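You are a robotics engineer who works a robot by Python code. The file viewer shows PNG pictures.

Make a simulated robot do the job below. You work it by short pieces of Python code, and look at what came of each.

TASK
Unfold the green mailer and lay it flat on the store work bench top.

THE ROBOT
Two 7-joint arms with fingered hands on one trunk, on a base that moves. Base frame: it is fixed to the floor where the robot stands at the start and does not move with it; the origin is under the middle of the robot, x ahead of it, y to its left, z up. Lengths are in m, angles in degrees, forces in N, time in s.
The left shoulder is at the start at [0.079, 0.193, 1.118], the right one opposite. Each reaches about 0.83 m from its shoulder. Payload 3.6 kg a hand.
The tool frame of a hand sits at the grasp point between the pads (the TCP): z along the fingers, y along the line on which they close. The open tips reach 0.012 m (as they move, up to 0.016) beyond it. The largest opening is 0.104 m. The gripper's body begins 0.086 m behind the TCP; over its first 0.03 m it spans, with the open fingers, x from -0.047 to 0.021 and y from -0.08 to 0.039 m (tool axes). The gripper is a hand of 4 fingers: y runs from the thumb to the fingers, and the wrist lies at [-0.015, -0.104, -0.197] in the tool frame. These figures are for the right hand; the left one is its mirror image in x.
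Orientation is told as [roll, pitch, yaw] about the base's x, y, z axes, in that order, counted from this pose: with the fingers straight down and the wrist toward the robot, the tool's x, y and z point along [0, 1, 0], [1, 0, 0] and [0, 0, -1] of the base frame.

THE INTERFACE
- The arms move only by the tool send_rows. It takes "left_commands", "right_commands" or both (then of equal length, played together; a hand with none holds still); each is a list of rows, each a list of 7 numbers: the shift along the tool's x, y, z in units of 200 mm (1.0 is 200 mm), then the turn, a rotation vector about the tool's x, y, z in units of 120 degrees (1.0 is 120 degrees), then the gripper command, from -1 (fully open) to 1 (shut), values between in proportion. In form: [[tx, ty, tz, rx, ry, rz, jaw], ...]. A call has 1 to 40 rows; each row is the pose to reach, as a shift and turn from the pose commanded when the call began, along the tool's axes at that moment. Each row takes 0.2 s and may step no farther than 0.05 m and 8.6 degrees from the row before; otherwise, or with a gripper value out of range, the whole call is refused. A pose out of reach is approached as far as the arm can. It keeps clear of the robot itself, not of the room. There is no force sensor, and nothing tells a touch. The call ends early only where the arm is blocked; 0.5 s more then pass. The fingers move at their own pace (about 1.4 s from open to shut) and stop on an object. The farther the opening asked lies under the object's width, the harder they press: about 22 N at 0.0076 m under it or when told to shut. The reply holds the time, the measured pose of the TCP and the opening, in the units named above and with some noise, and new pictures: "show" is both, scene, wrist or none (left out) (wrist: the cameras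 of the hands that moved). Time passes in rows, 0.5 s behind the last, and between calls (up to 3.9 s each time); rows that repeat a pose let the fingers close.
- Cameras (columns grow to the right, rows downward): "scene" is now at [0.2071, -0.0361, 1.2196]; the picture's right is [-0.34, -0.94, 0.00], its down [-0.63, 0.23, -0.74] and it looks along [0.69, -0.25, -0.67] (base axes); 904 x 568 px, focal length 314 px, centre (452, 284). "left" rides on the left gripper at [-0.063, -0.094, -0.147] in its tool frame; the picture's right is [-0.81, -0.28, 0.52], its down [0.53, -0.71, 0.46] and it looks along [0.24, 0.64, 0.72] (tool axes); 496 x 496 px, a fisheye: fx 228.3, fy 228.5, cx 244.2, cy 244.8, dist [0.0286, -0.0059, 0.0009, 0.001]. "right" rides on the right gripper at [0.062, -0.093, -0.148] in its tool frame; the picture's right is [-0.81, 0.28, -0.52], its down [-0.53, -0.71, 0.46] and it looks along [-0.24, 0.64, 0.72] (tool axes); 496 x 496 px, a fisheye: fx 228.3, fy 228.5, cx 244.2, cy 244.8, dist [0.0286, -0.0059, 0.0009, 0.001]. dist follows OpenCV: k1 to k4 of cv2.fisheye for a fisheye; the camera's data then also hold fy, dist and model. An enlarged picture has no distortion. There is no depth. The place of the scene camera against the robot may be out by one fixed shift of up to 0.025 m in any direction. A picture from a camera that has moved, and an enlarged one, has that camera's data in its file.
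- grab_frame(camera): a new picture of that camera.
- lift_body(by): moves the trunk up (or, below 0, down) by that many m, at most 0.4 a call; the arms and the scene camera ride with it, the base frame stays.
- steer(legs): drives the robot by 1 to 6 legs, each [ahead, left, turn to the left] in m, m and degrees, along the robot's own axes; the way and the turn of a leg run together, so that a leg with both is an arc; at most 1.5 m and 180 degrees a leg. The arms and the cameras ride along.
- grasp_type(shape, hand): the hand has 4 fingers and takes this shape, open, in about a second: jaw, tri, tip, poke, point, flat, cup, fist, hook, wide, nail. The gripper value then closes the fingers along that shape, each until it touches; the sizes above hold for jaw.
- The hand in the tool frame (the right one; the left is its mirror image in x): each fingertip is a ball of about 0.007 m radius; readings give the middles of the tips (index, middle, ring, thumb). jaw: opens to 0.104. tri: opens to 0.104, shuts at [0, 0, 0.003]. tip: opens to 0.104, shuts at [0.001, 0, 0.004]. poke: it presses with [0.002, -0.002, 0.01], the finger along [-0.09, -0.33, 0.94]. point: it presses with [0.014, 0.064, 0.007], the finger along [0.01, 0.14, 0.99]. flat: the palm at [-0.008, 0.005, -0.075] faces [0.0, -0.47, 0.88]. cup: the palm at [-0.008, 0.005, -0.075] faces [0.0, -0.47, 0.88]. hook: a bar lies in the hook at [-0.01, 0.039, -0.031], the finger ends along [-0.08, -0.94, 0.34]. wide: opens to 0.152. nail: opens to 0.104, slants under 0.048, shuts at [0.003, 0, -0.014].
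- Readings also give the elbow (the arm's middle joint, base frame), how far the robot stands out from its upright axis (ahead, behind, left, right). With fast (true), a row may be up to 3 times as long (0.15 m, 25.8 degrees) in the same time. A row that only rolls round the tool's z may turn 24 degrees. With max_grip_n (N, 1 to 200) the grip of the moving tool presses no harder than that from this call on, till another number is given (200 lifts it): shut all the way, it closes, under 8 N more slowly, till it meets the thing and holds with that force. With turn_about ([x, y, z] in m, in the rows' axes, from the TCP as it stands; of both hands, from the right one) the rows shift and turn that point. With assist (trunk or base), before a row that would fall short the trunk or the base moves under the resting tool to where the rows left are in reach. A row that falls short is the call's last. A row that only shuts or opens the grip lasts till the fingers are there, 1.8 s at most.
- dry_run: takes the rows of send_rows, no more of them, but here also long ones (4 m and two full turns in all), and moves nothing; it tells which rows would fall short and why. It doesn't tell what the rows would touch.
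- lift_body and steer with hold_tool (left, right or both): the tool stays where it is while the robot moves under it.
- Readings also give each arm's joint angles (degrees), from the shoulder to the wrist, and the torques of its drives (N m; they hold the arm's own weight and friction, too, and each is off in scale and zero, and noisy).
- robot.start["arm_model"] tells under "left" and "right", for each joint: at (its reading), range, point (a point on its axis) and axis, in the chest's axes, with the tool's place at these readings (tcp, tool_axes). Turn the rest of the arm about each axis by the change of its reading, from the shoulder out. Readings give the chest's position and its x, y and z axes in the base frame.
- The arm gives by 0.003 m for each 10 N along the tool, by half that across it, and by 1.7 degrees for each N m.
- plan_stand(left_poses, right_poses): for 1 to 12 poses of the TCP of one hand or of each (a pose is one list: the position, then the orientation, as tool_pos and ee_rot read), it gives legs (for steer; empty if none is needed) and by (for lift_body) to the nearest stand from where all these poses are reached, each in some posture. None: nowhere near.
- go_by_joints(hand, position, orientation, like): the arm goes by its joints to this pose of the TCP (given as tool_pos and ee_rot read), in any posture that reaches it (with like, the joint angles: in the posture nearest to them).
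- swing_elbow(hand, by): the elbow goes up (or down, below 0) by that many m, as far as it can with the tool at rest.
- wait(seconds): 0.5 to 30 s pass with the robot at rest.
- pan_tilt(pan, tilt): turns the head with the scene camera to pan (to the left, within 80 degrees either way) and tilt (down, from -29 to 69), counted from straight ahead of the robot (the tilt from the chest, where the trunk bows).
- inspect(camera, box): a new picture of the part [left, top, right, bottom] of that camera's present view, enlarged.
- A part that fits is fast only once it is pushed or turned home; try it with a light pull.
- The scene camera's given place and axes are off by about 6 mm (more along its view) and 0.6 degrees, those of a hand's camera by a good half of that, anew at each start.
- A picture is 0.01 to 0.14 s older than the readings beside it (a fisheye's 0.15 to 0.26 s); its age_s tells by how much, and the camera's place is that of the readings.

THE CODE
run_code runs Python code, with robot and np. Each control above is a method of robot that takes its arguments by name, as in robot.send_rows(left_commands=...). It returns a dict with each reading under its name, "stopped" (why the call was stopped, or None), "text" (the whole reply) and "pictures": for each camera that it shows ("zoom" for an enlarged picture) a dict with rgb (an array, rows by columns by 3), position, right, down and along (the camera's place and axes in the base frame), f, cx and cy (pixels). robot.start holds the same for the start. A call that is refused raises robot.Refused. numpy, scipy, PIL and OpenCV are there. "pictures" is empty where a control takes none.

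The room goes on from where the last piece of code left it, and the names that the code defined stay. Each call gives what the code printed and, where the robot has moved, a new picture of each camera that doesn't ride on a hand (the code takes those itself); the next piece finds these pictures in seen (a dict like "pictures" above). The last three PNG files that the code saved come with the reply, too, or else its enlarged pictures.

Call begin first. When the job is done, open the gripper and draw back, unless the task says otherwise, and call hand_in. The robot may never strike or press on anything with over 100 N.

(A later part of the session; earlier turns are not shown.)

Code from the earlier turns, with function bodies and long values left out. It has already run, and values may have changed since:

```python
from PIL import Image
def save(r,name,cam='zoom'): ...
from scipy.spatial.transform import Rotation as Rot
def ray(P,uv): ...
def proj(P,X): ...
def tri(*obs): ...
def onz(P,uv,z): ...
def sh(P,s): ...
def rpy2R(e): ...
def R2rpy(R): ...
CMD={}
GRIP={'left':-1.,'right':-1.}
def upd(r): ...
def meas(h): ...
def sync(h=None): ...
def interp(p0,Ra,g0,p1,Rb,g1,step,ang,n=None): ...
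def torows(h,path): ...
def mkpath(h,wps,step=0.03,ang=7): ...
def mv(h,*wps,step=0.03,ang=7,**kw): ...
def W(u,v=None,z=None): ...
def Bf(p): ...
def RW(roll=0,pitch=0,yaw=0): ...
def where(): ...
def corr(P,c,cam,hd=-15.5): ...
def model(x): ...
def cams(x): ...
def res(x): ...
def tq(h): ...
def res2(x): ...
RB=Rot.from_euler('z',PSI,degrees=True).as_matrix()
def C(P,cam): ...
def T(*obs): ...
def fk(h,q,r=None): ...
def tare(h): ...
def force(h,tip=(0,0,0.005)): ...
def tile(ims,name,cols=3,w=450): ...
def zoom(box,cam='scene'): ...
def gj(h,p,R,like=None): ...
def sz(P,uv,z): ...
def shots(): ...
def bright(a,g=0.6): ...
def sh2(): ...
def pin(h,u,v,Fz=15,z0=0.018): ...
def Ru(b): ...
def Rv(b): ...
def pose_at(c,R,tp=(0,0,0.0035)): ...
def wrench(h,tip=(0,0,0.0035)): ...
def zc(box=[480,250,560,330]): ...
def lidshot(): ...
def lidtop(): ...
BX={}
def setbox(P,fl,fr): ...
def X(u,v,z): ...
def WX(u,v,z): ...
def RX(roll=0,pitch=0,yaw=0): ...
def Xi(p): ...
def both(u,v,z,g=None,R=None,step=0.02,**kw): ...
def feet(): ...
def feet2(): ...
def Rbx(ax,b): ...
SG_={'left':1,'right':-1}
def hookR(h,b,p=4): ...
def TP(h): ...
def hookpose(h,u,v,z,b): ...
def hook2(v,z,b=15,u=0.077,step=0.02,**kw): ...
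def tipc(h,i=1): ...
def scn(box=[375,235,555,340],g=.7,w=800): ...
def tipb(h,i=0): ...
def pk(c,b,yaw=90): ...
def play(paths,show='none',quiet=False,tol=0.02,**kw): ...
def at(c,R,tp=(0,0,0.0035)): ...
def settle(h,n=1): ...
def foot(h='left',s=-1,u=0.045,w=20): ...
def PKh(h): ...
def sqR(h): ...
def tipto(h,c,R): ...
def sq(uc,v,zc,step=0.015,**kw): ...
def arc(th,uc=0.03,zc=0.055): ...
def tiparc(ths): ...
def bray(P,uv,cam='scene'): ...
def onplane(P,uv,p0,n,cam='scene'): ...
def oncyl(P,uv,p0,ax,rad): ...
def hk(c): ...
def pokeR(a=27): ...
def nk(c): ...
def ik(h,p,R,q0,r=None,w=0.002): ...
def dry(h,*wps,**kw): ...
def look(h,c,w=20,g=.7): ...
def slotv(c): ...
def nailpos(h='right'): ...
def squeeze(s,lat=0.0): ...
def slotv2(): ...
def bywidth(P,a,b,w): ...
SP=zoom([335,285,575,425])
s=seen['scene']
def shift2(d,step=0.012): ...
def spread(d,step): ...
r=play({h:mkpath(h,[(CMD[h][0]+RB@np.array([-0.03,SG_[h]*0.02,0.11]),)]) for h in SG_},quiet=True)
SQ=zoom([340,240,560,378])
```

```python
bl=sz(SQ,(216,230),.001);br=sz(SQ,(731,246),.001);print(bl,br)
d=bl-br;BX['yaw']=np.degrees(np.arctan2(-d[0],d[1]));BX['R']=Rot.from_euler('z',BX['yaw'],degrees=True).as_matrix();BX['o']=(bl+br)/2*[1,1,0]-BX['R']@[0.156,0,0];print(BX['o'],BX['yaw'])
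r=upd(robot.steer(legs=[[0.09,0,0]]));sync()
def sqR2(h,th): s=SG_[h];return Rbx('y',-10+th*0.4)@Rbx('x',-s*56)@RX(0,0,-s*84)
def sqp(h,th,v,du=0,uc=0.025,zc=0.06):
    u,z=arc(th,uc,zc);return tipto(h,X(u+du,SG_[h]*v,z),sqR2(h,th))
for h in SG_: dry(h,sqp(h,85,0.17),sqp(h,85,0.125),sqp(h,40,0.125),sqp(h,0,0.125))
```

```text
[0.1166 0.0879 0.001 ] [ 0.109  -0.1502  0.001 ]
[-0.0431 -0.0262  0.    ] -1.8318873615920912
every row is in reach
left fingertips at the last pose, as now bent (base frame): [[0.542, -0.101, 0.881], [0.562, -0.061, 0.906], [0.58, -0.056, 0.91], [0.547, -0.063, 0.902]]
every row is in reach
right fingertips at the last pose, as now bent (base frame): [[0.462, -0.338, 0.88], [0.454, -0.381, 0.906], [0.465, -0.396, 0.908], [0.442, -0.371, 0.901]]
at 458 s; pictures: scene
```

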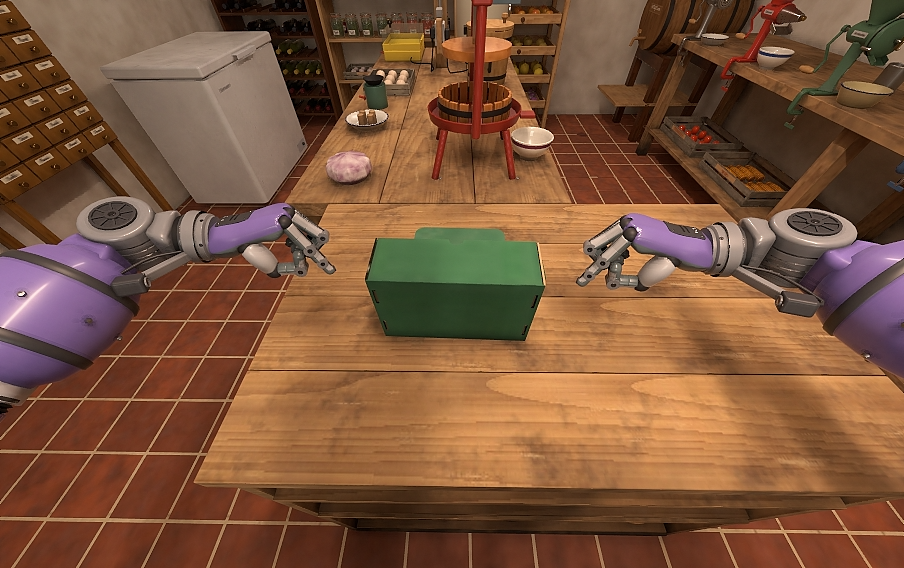

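```python
def sqm(ths,v,du=0,step=0.02): return play({h:mkpath(h,[sqp(h,t,v,du) for t in ths],step) for h in SG_},quiet=True)
sqm([85],0.17,step=0.03);sqm([85],0.137)
for h in SG_: print(settle(h))
tare('left');tare('right')
for v in np.arange(0.131,0.115,-0.002):
    sqm([85],v);Fl=force('left');Fr=force('right');print(round(v,3),tipc('left',0),tipc('right',0),Fl,Fr)
    if (Fr[1]-Fl[1])/2>3.5: break
VS=v
r=sqm(np.arange(80,39,-5),VS);print(force('left'),force('right'))
r=robot.grab_frame(camera='left');save(r,'l.png','left');
```

```text
[-0.0013 -0.0007  0.0007]
[0.001  0.0012 0.0009]
0.131 [0.2029 0.1297 0.1362] [ 0.2039 -0.1308  0.1359] [ 0.1 -1.5 -0.3] [ 0.1  0.7 -0.2]
0.129 [0.202  0.1291 0.1379] [ 0.2057 -0.128   0.1367] [-0.  -1.3 -0.1] [ 0.1  1.4 -0.2]
0.127 [0.2025 0.1272 0.1364] [ 0.2053 -0.1287  0.1359] [ 0.1 -3.  -0.8] [-0.1  2.7 -0.7]
0.125 [0.2032 0.1287 0.1356] [ 0.2024 -0.1276  0.1362] [ 0.3 -4.5  0.2] [ 0.6  3.5 -0.4]
[-0.  -6.3 -2.1] [-1.2  4.4 -2. ]
at 466 s; pictures: scene, l.png
```

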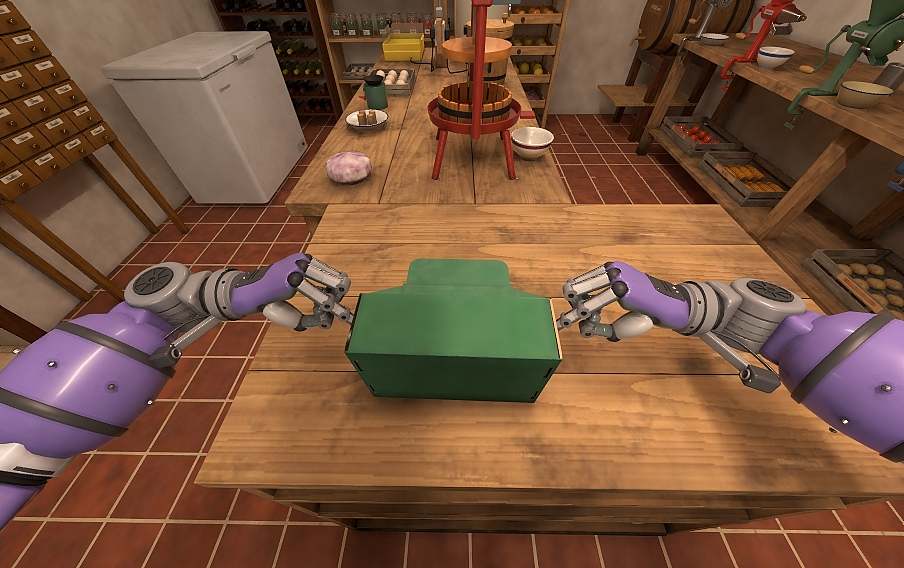

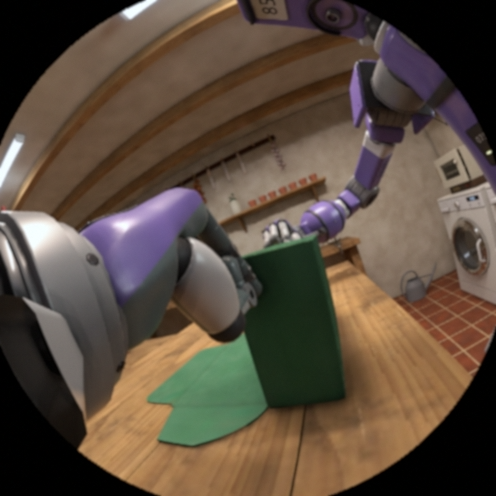

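```python
r=sqm(np.arange(45,86,10),VS)
r=sqm([85],0.14,step=0.005)
SR=zoom([350,215,570,353]);Image.fromarray(bright(SR['rgb'],.8)).save('z1.png')
```

```text
at 470 s; pictures: scene, z1.png
```

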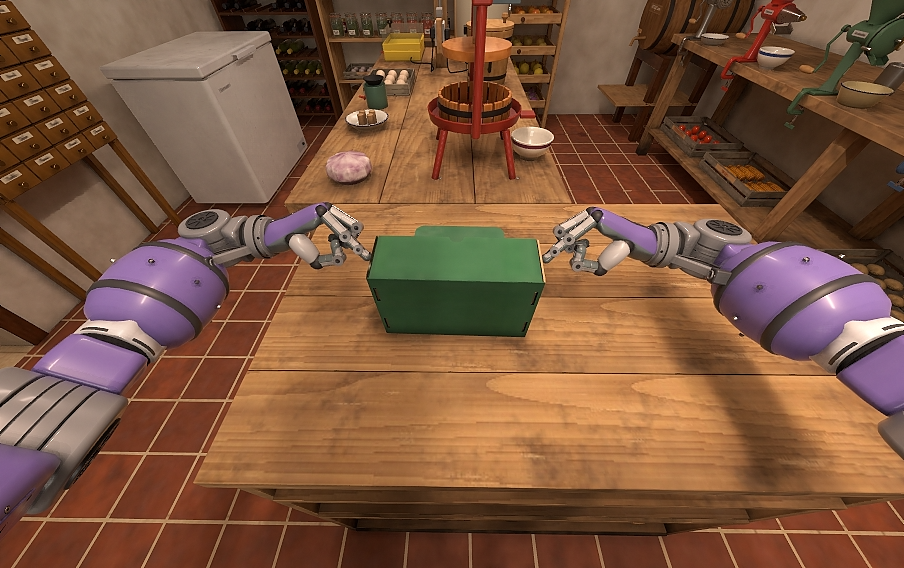

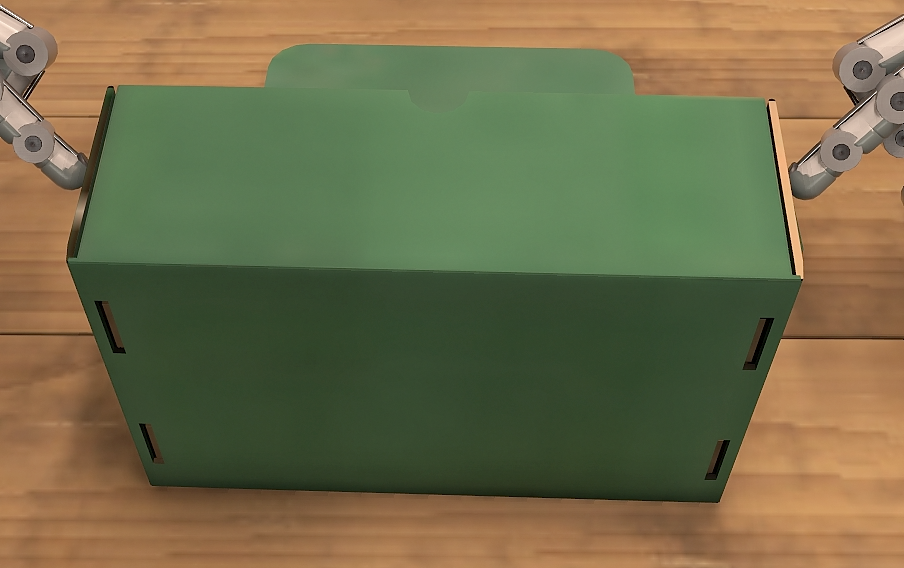

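```python
bl=sz(SR,(150,485),.001);br=sz(SR,(719,502),.001);print(bl,br)
d=bl-br;BX['yaw']=np.degrees(np.arctan2(-d[0],d[1]));BX['R']=Rot.from_euler('z',BX['yaw'],degrees=True).as_matrix();BX['o']=(bl+br)/2*[1,1,0]-BX['R']@[0.156,0,0];print(BX['o'],BX['yaw'])
def sqp(h,th,v,du=0,uc=0.022,zc=0.022):
    u,z=arc(th,uc+du,zc);return tipto(h,X(u,SG_[h]*v,z),sqR2(h,th))
sqm([85],0.135);tare('left');tare('right')
for v in np.arange(0.129,0.113,-0.002):
    sqm([85],v);Fl=force('left');Fr=force('right');print(round(v,3),tipc('left',0),tipc('right',0),Fl,Fr)
    if (Fr[1]-Fl[1])/2>7: break
VS=v
sqm([85],VS,0.0015);print(force('left'),force('right'))
r=sqm(np.arange(81,52,-4),VS,0.0015);print(force('left'),force('right'))
r=robot.grab_frame(camera='left');save(r,'l.png','left');
```

```text
[0.1229 0.0875 0.001 ] [ 0.1163 -0.1509  0.001 ]
[-0.0363 -0.0274  0.    ] -1.5735276062059005
0.129 [0.1666 0.1273 0.1366] [ 0.1682 -0.1278  0.1358] [-0.1 -0.8 -0. ] [-0.1  0.6 -0.3]
0.127 [0.1665 0.1266 0.1371] [ 0.1672 -0.1294  0.1353] [-0.  -2.6 -1.4] [-0.3  2.  -0.2]
0.125 [0.164  0.1276 0.1361] [ 0.1661 -0.1287  0.1357] [-0.1 -5.1 -1. ] [-0.4  3.2 -1.1]
0.123 [0.1646 0.1257 0.136 ] [ 0.1666 -0.1289  0.1361] [-0.5 -7.5 -0.3] [ 0.2  7.1 -1. ]
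[ 0.6 -9.2 -2.1] [-0.2  8.1 -0.4]
[ -0.3 -13.1  -0.4] [-0.3 11.1 -1.1]
at 476 s; pictures: scene, l.png
```

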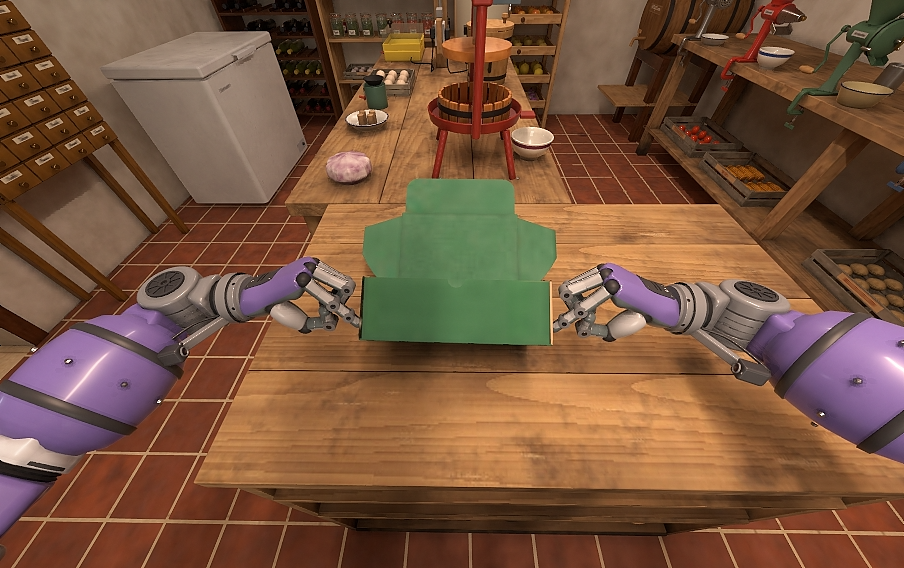

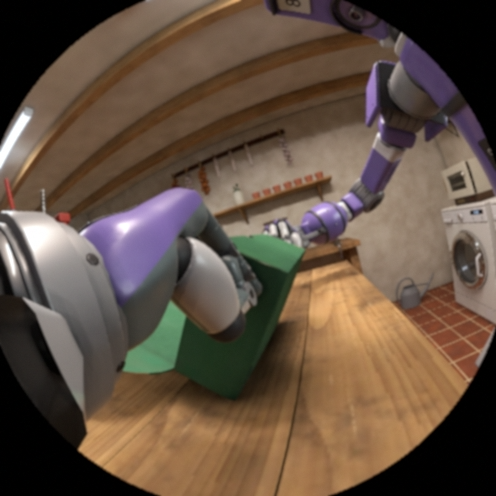

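```python
r=sqm(np.arange(49,8,-4),VS,0.0015);print(force('left'),force('right'),tipb('left'),tipb('right'))
r=robot.grab_frame(camera='left');save(r,'l.png','left');
```

```text
[ -1.4 -12.   -1. ] [-2.2  9.4 -0.5] [-0.0041  0.0946  0.0478] [-0.0106 -0.1615  0.0388]
at 479 s; pictures: scene, l.png
```

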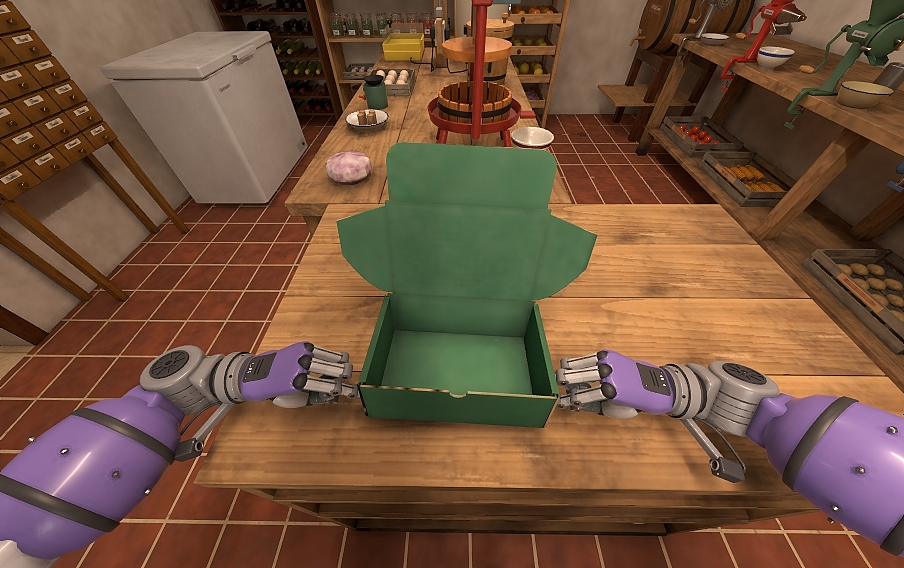

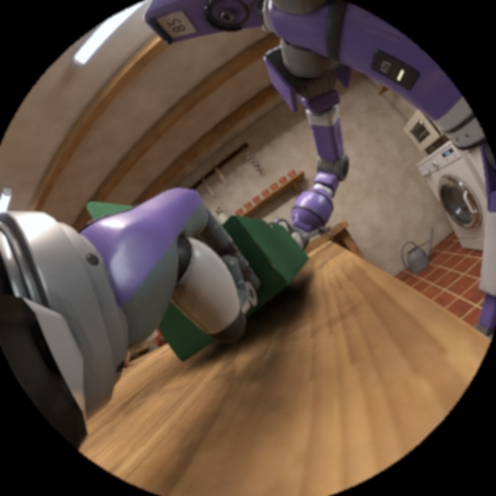

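```python
r=spread(0.012,0.0015);r=spread(0.02,0.01)
r=play({h:mkpath(h,[(CMD[h][0]+RB@np.array([0,SG_[h]*0.02,0.11]),),(W(0.04,SG_[h]*0.2-0.03,0.17),RW(0,0,-SG_[h]*70))]) for h in SG_})
r=upd(robot.steer(legs=[[-0.10,0,0]]));sync();where()
SS=zoom([350,250,560,382]);Image.fromarray(bright(SS['rgb'],.8)).save('z1.png')
```

```text
left err [-2.9 -1.1  1.5] mm 0.3 deg gap 0.0 q [68.8, 63.9, -31.2, 122.7, 95.1, -77.7, -23.0]
right err [-0.1  1.1  0.5] mm 0.3 deg gap 0.0 q [68.6, 71.7, -33.5, 122.8, -80.1, 71.9, 153.8]
left [-0.0611  0.1662  0.1716] [  0.1   0.2 -69.9] elbow [-0.2913  0.4393  0.2675]
right [-0.0615 -0.2321  0.1714] [ 0.2 -0.2 70.3] elbow [-0.2975 -0.5103  0.2956]
at 487 s; pictures: scene, z1.png
```

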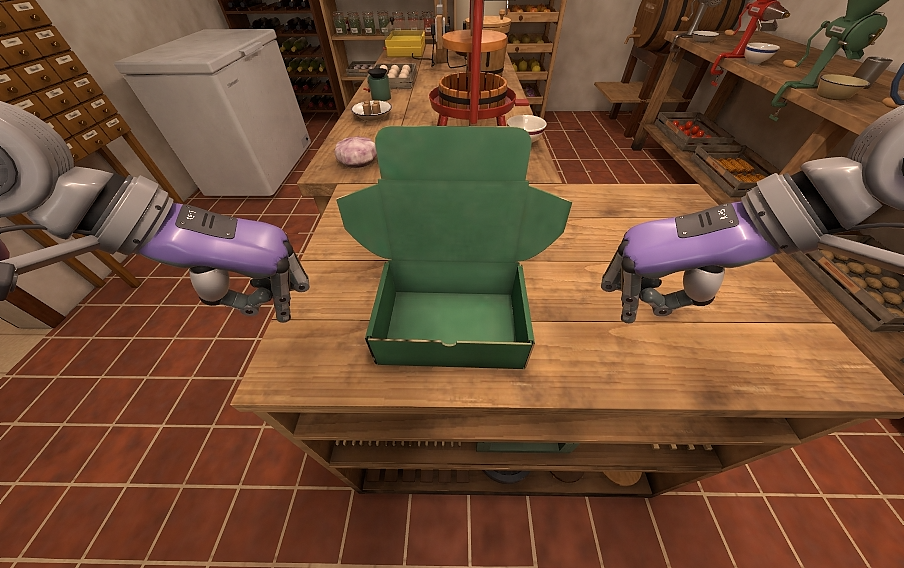

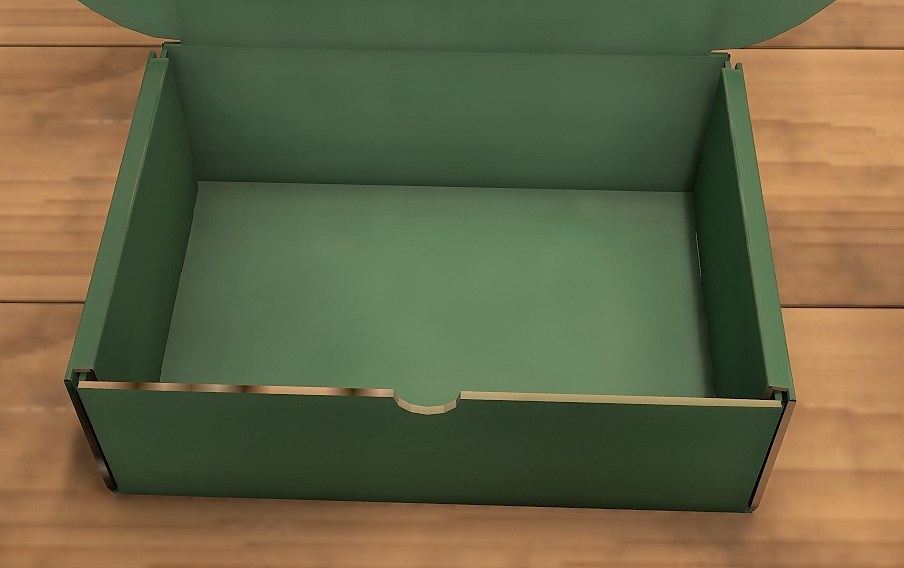

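```python
setbox(SS,(113,491),(753,512))
r=upd(robot.grasp_type(shape='jaw',hand='left'));GRIP['left']=-1
r=mv('left',(None,None,0.1),quiet=True)
r=mv('right',(WX(0.09,-0.02,0.13),RX(0,0,75)),(WX(0.095,-0.01,0.04),None))
r=mv('left',hookpose('left',0.077,0.113,0.12,15),hookpose('left',0.077,0.113,0.094,15));print(settle('left'))
r=robot.grab_frame(camera='right');save(r,'r.png','right');
tile([look('right',X(0.035,0.11,0.004),14,.5),look('right',X(0.003,0.113,0.077),14,.6),look('scene',X(0.003,0.113,0.077),8,.6),look('right',X(0.077,0.113,0.085),25,.6)],'t.png',4,480)
```

```text
[-0.0387 -0.0255  0.    ] -1.5643435683953177 0.2379039039909537
right err [ 3.   0.  -2.4] mm 0.1 deg gap 0.0 q [77.2, 27.9, -54.5, 90.1, -109.4, 68.3, 153.7]
left err [ 0.6 -1.7 -1.1] mm 0.5 deg gap 0.0465 q [73.4, 38.0, -37.5, 80.1, 103.0, -86.3, -65.5]
[ 0.0005  0.0016 -0.0009]
at 494 s; pictures: scene, r.png, t.png
```

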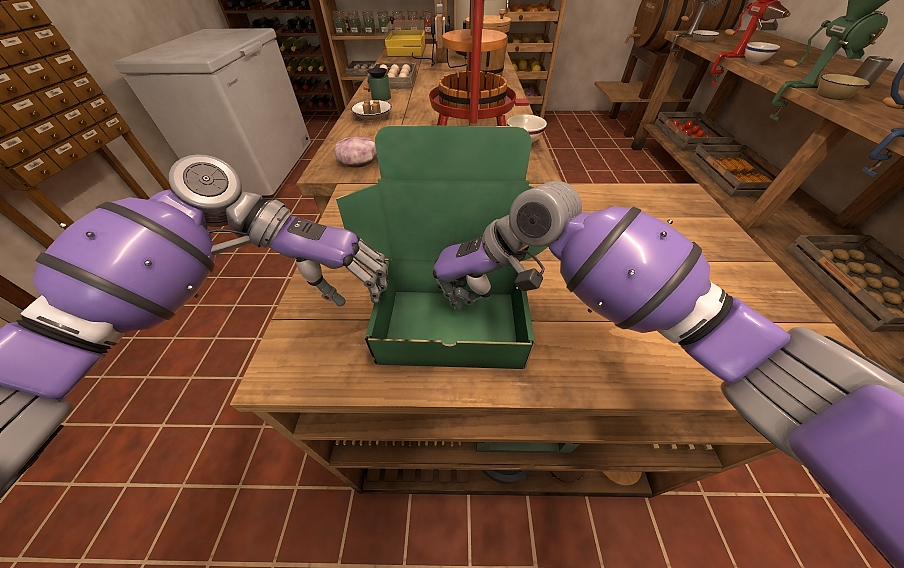

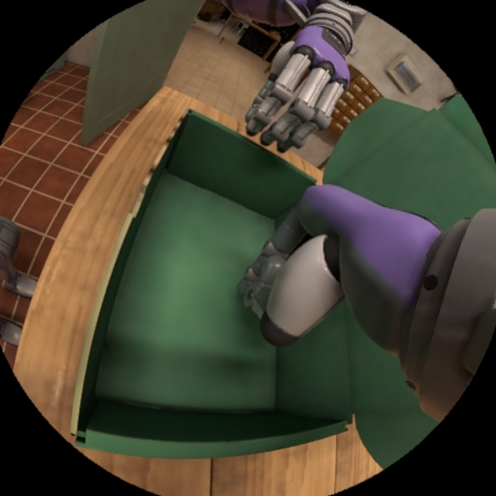

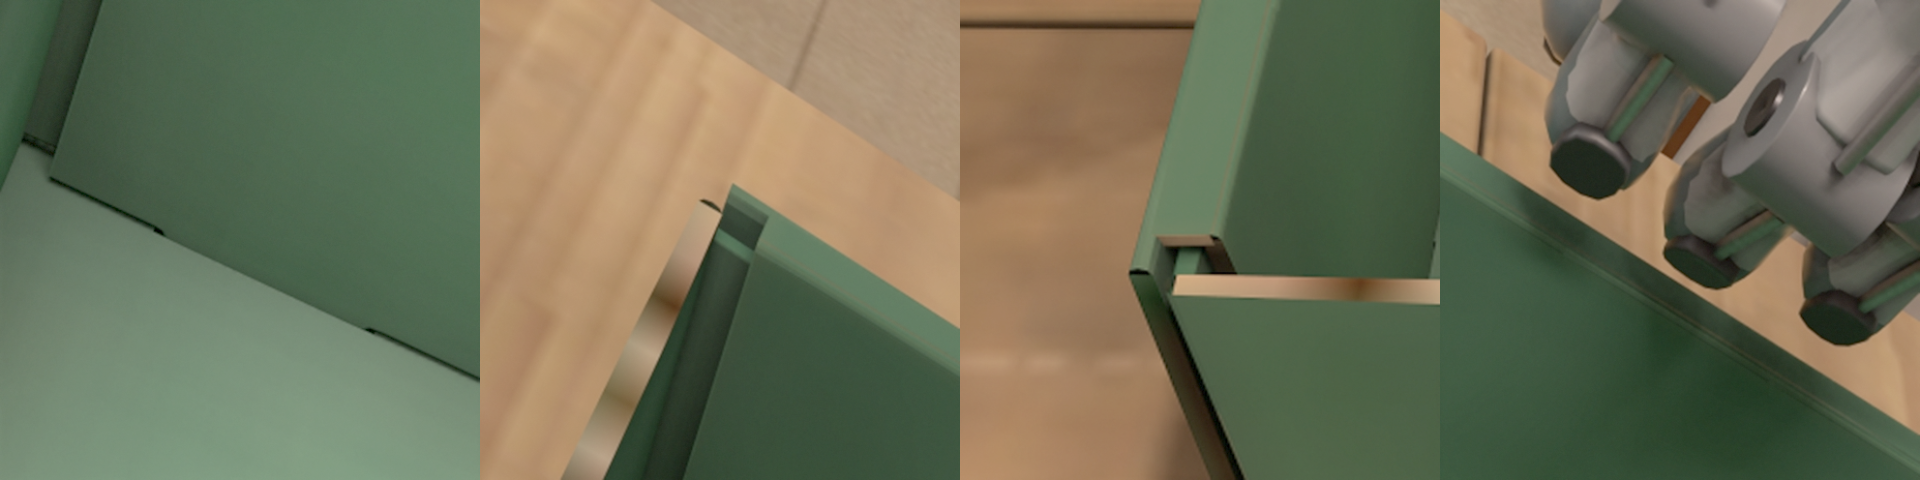

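```python
def fv(): return [look('right',X(0.02,0.11,0.004),9,.5),look('right',X(0.003,0.113,0.077),9,.6),look('scene',X(0.003,0.113,0.077),6,.6),look('scene',X(0.06,0.113,0.085),10,.6)]
mv('left',hookpose('left',0.077,0.1155,0.092,15),quiet=True);tare('left');ims=fv()
for z in np.arange(0.086,0.068,-0.003):
    mv('left',hookpose('left',0.077,0.1155,z,15),quiet=True);F=force('left',TP('left'));print(round(z,3),tipc('left'),F)
    if abs(z-0.08)<1e-4 or F[2]<-28: ims+=fv()
    if F[2]<-28: break
tile(ims,'t.png',4,480)
```

```text
0.086 [0.0774 0.118  0.0882] [ 0.9 -1.2 -4.7]
0.083 [0.0772 0.117  0.09  ] [ 1.6 -1.3 -9.8]
0.08 [0.077  0.1168 0.0889] [  1.5  -1.5 -13.8]
0.077 [0.0769 0.1167 0.0889] [  2.   -2.5 -18.8]
0.074 [0.0769 0.1164 0.0877] [  1.5  -2.9 -23.1]
0.071 [0.0778 0.1158 0.0888] [  2.8  -3.6 -27.9]
at 498 s; pictures: scene, t.png
```

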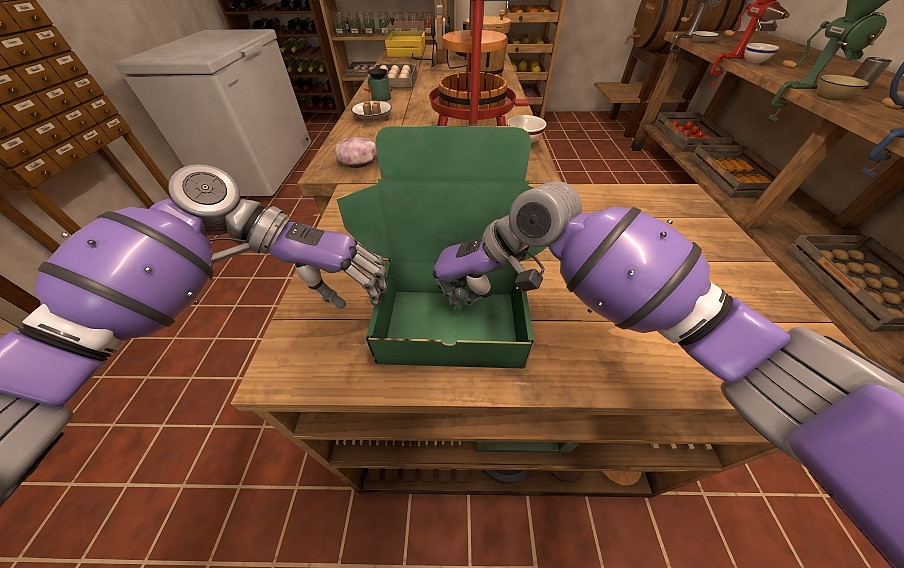

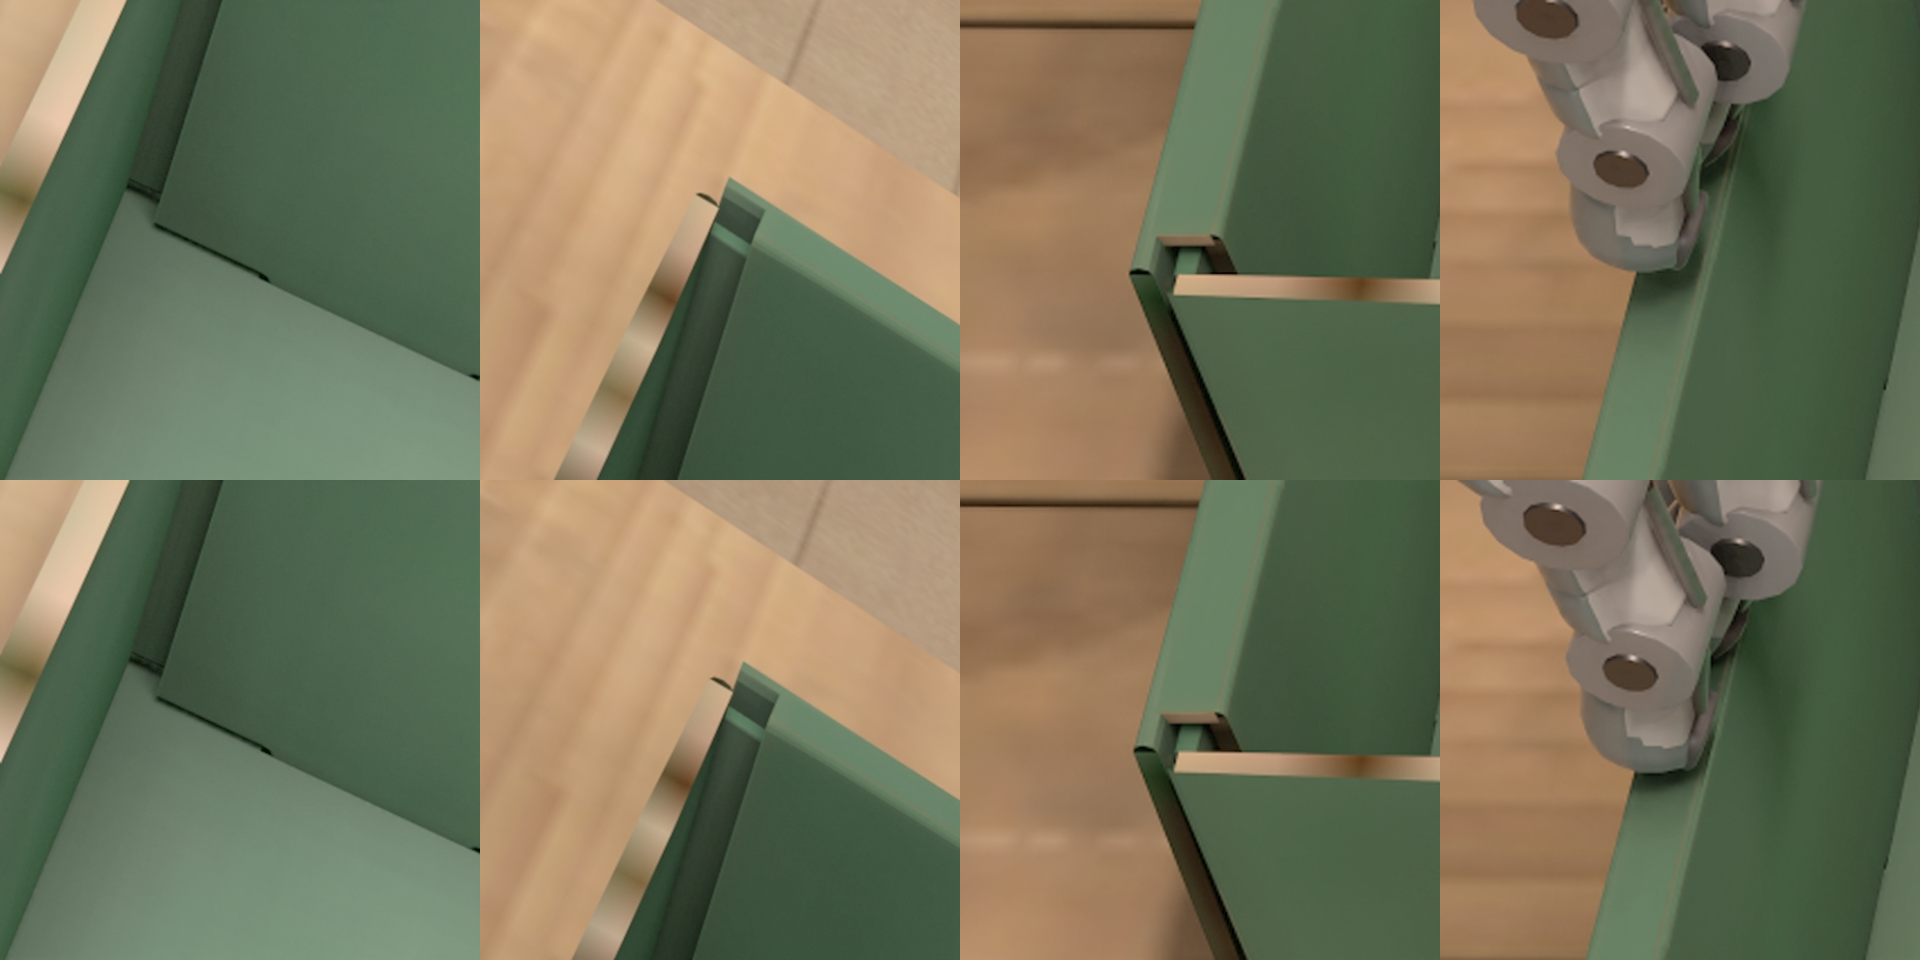

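```python
ims2=ims[:4]+fv();tile(ims2,'t.png',4,480)
```

```text
at 498 s; pictures: t.png
```

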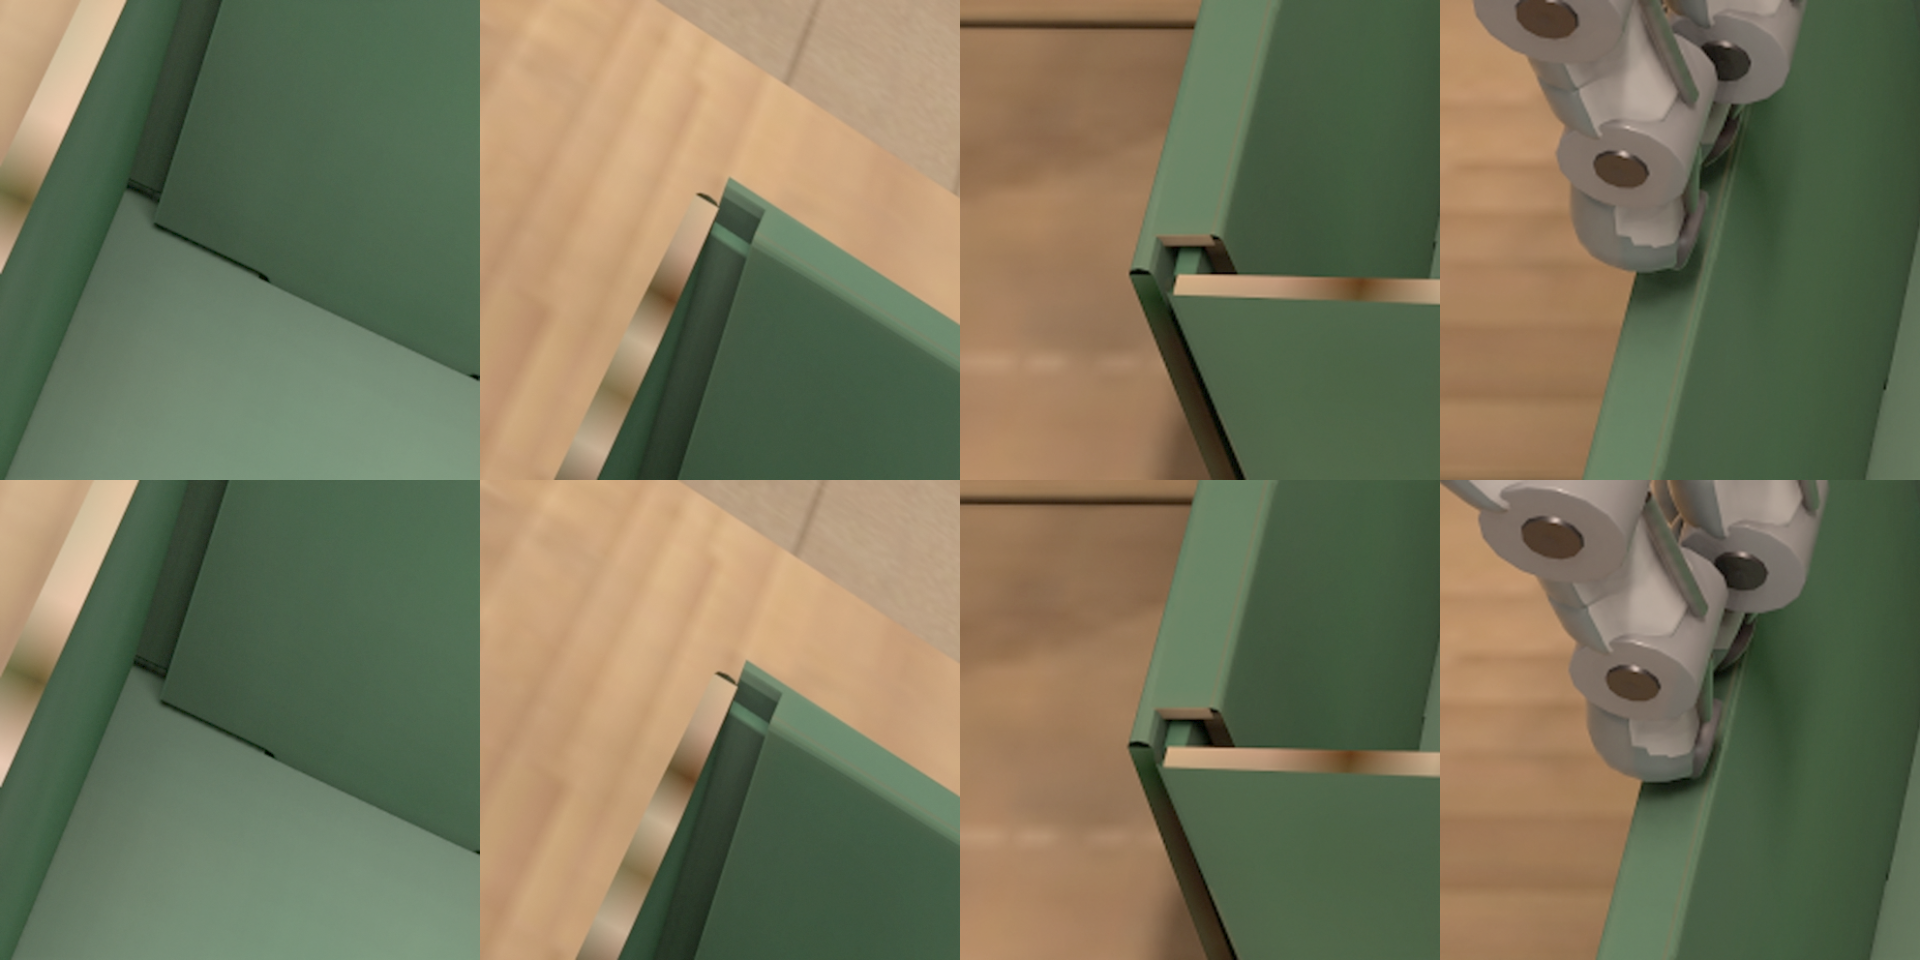

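```python
mv('left',hookpose('left',0.077,0.1155,0.093,15),quiet=True,step=0.007)
mv('left',hookpose('left',0.077,0.1118,0.092,8),quiet=True);tare('left');ims=fv()
for z in np.arange(0.086,0.066,-0.003):
    mv('left',hookpose('left',0.077,0.1118,z,8),quiet=True);F=force('left',TP('left'));print(round(z,3),tipc('left'),F)
    if F[2]<-27 or (z<0.082 and F[2]>-4): break
ims+=fv();tile(ims,'t.png',4,480)
```

```text
0.086 [0.0757 0.1134 0.0899] [ 0.2  0.2 -1.7]
0.083 [0.0766 0.1133 0.0861] [ 0.2  0.2 -6.3]
0.08 [0.0762 0.112  0.0881] [ -0.1   0.1 -10.8]
0.077 [0.0758 0.1115 0.0867] [  1.9  -0.4 -16. ]
0.074 [0.0775 0.1118 0.0872] [  3.1  -0.4 -20.1]
0.071 [0.0776 0.1122 0.0877] [  3.9  -0.5 -25.9]
0.068 [0.0777 0.1116 0.0875] [  4.8  -2.7 -32.4]
at 503 s; pictures: scene, t.png
```

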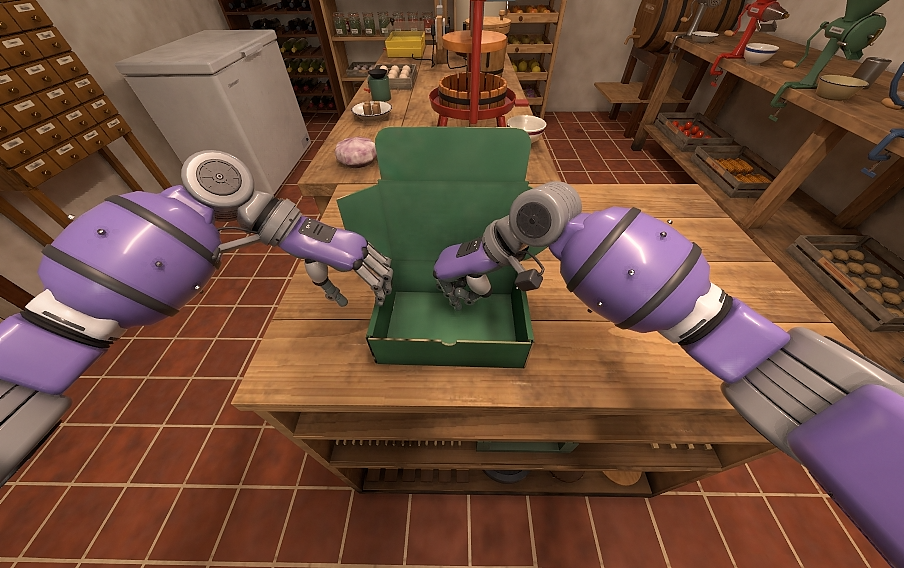

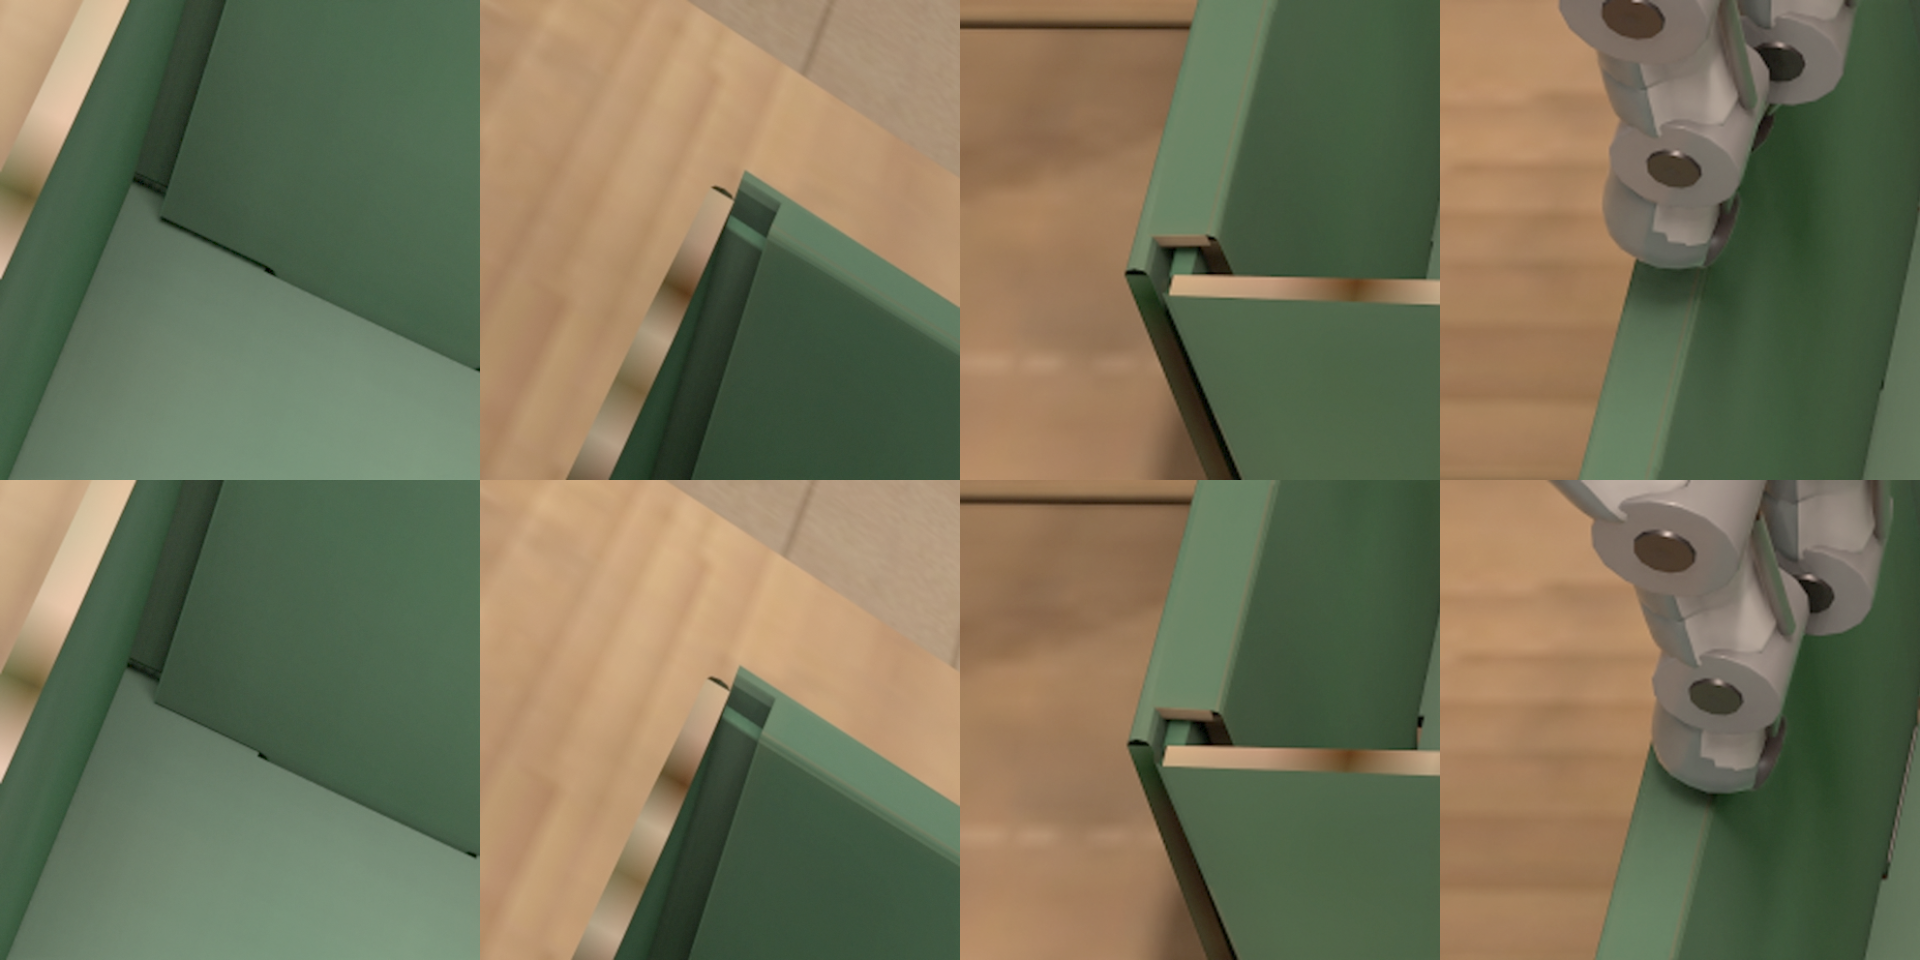

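```python
def fv2(): return [look('right',X(0.02,0.11,0.004),9,.5),look('scene',X(0.003,0.113,0.077),6,.6)]
ims=[]
for z in (0.074,0.080,0.085,0.095):
    mv('left',hookpose('left',0.077,0.1118,z,8),quiet=True);F=force('left',TP('left'));print(round(z,3),tipc('left'),F);ims+=fv2()
tile(ims[0::2]+ims[1::2],'t.png',4,480)
```

```text
0.074 [0.0778 0.1112 0.087 ] [  3.3  -1.8 -23.6]
0.08 [0.077  0.1132 0.0883] [  1.6  -2.4 -15.5]
0.085 [0.0759 0.1131 0.0875] [ 0.2 -1.5 -4.6]
0.095 [0.0748 0.1116 0.0953] [-0.   0.5  0.2]
at 506 s; pictures: scene, t.png
```

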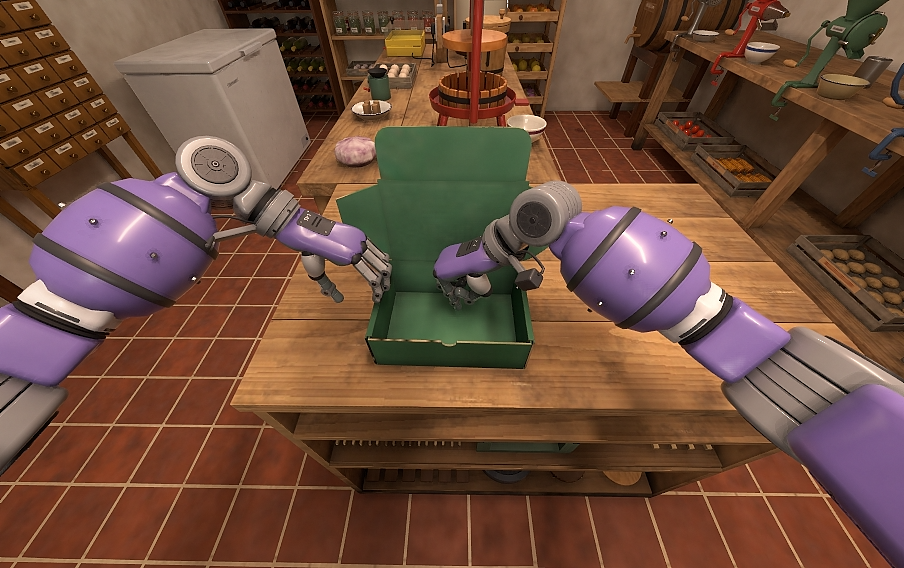

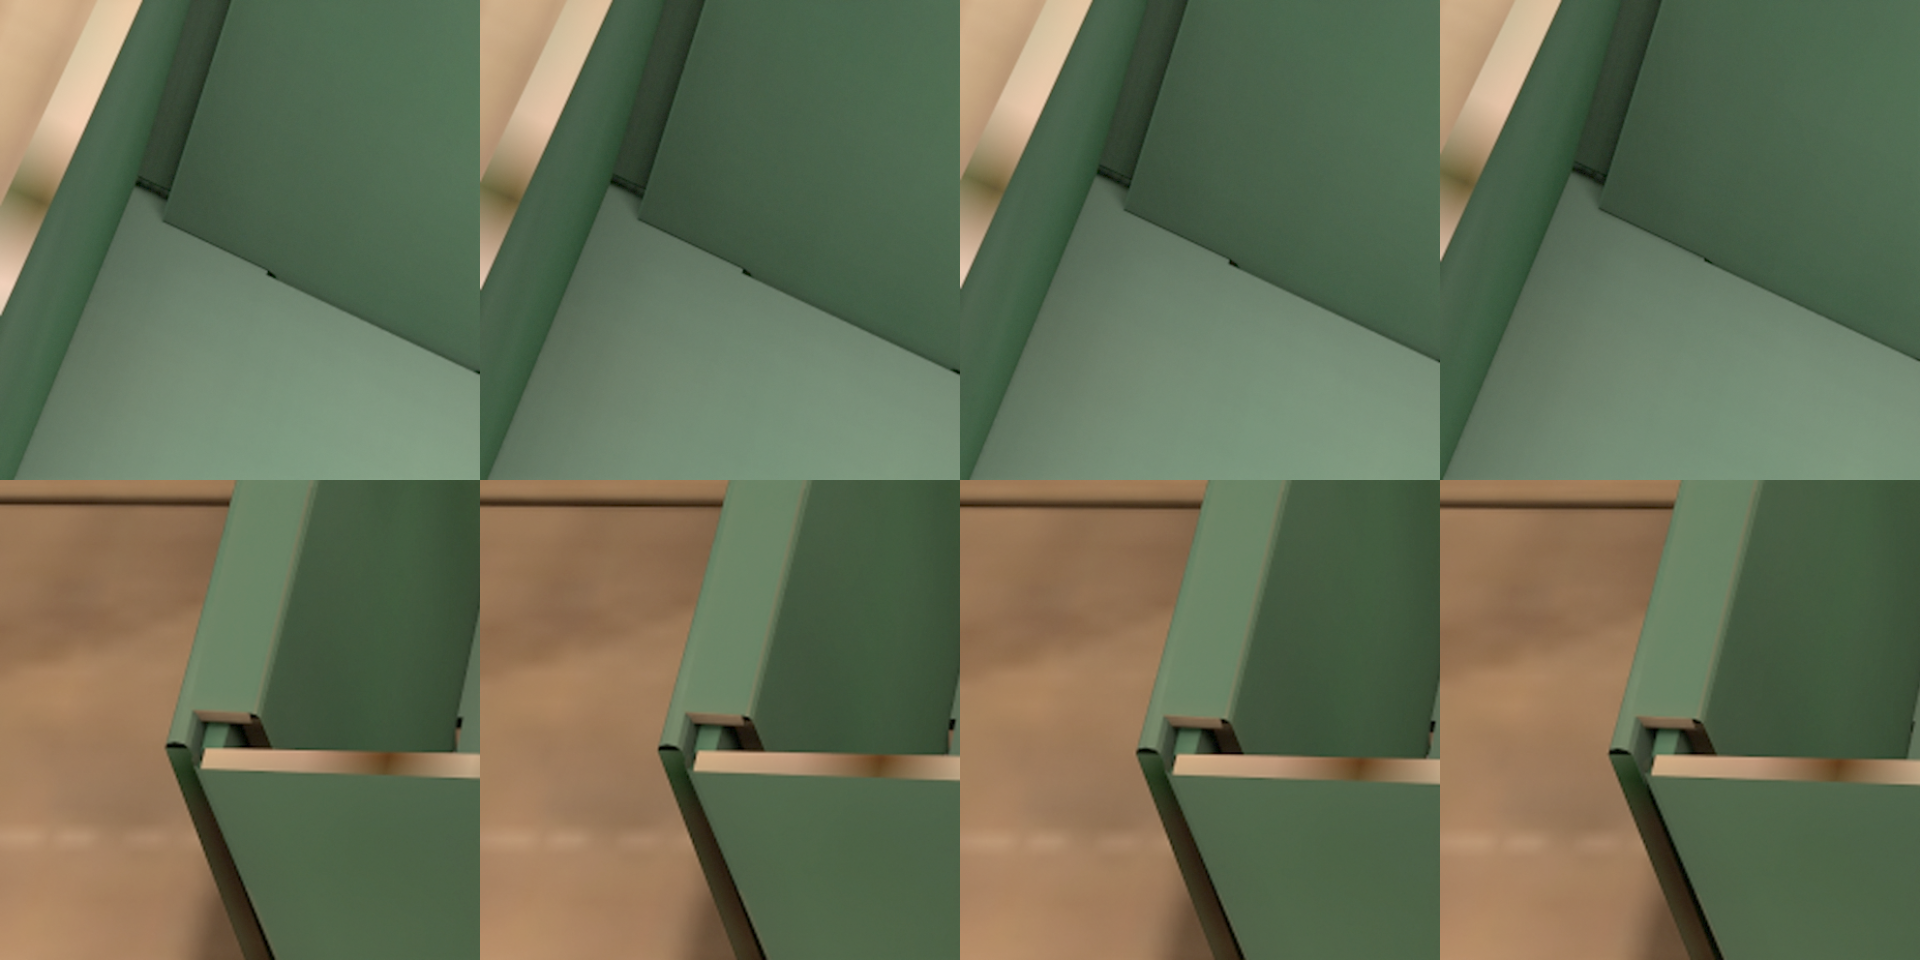

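```python
r=mv('left',(WX(0.07,0.14,0.14),),quiet=True)
r=mv('right',(WX(0.09,-0.02,0.13),),quiet=True)
r=upd(robot.grasp_type(shape='jaw',hand='right'));GRIP['right']=-1
Rr=hookR('right',5,3)
r=mv('right',at((0.068,-0.115,0.115),Rr)+(0.55,));print(settle('right'),r['right_fingertips'])
r=mv('left',(WX(0.085,0.02,0.14),RX(0,0,-80),1),(WX(0.088,-0.025,0.03),),quiet=True);print(settle('left'))
c=X(0.088,-0.025,0);pin('left',c[0],c[1],33)
def gapv(): return [look('left',X(0.022,-0.11,0.004),11,.5),look('scene',X(0.003,-0.113,0.077),6,.6)]
ims=gapv()
r=mv('right',at((0.068,-0.115,0.058),Rr),step=0.015)
ims.append(look('scene',X(0.068,-0.115,0.06),25,.7));tile(ims,'t.png',3,500)
```

```text
right err [ 3.5  0.4 -0. ] mm 0.5 deg gap 0.03 q [78.9, 42.1, -44.0, 93.2, -83.5, 81.9, 132.1]
[-0.0012  0.0009 -0.0015] [[0.0057, 0.0215, 0.0041], [-0.0111, 0.0228, 0.0046], [-0.0269, 0.0207, 0.0002], [0.0005, -0.0205, 0.003]]
[ 0.0003  0.0003 -0.0001]
pin left -0.009 [ 0.0487 -0.0567  0.0098] [  4.8   0.3 -31.6]
right err [-1.7  1.2 -1.9] mm 0.5 deg gap 0.0233 q [73.6, 41.3, -46.0, 90.1, -86.1, 77.6, 126.6]
at 522 s; pictures: scene, t.png
```

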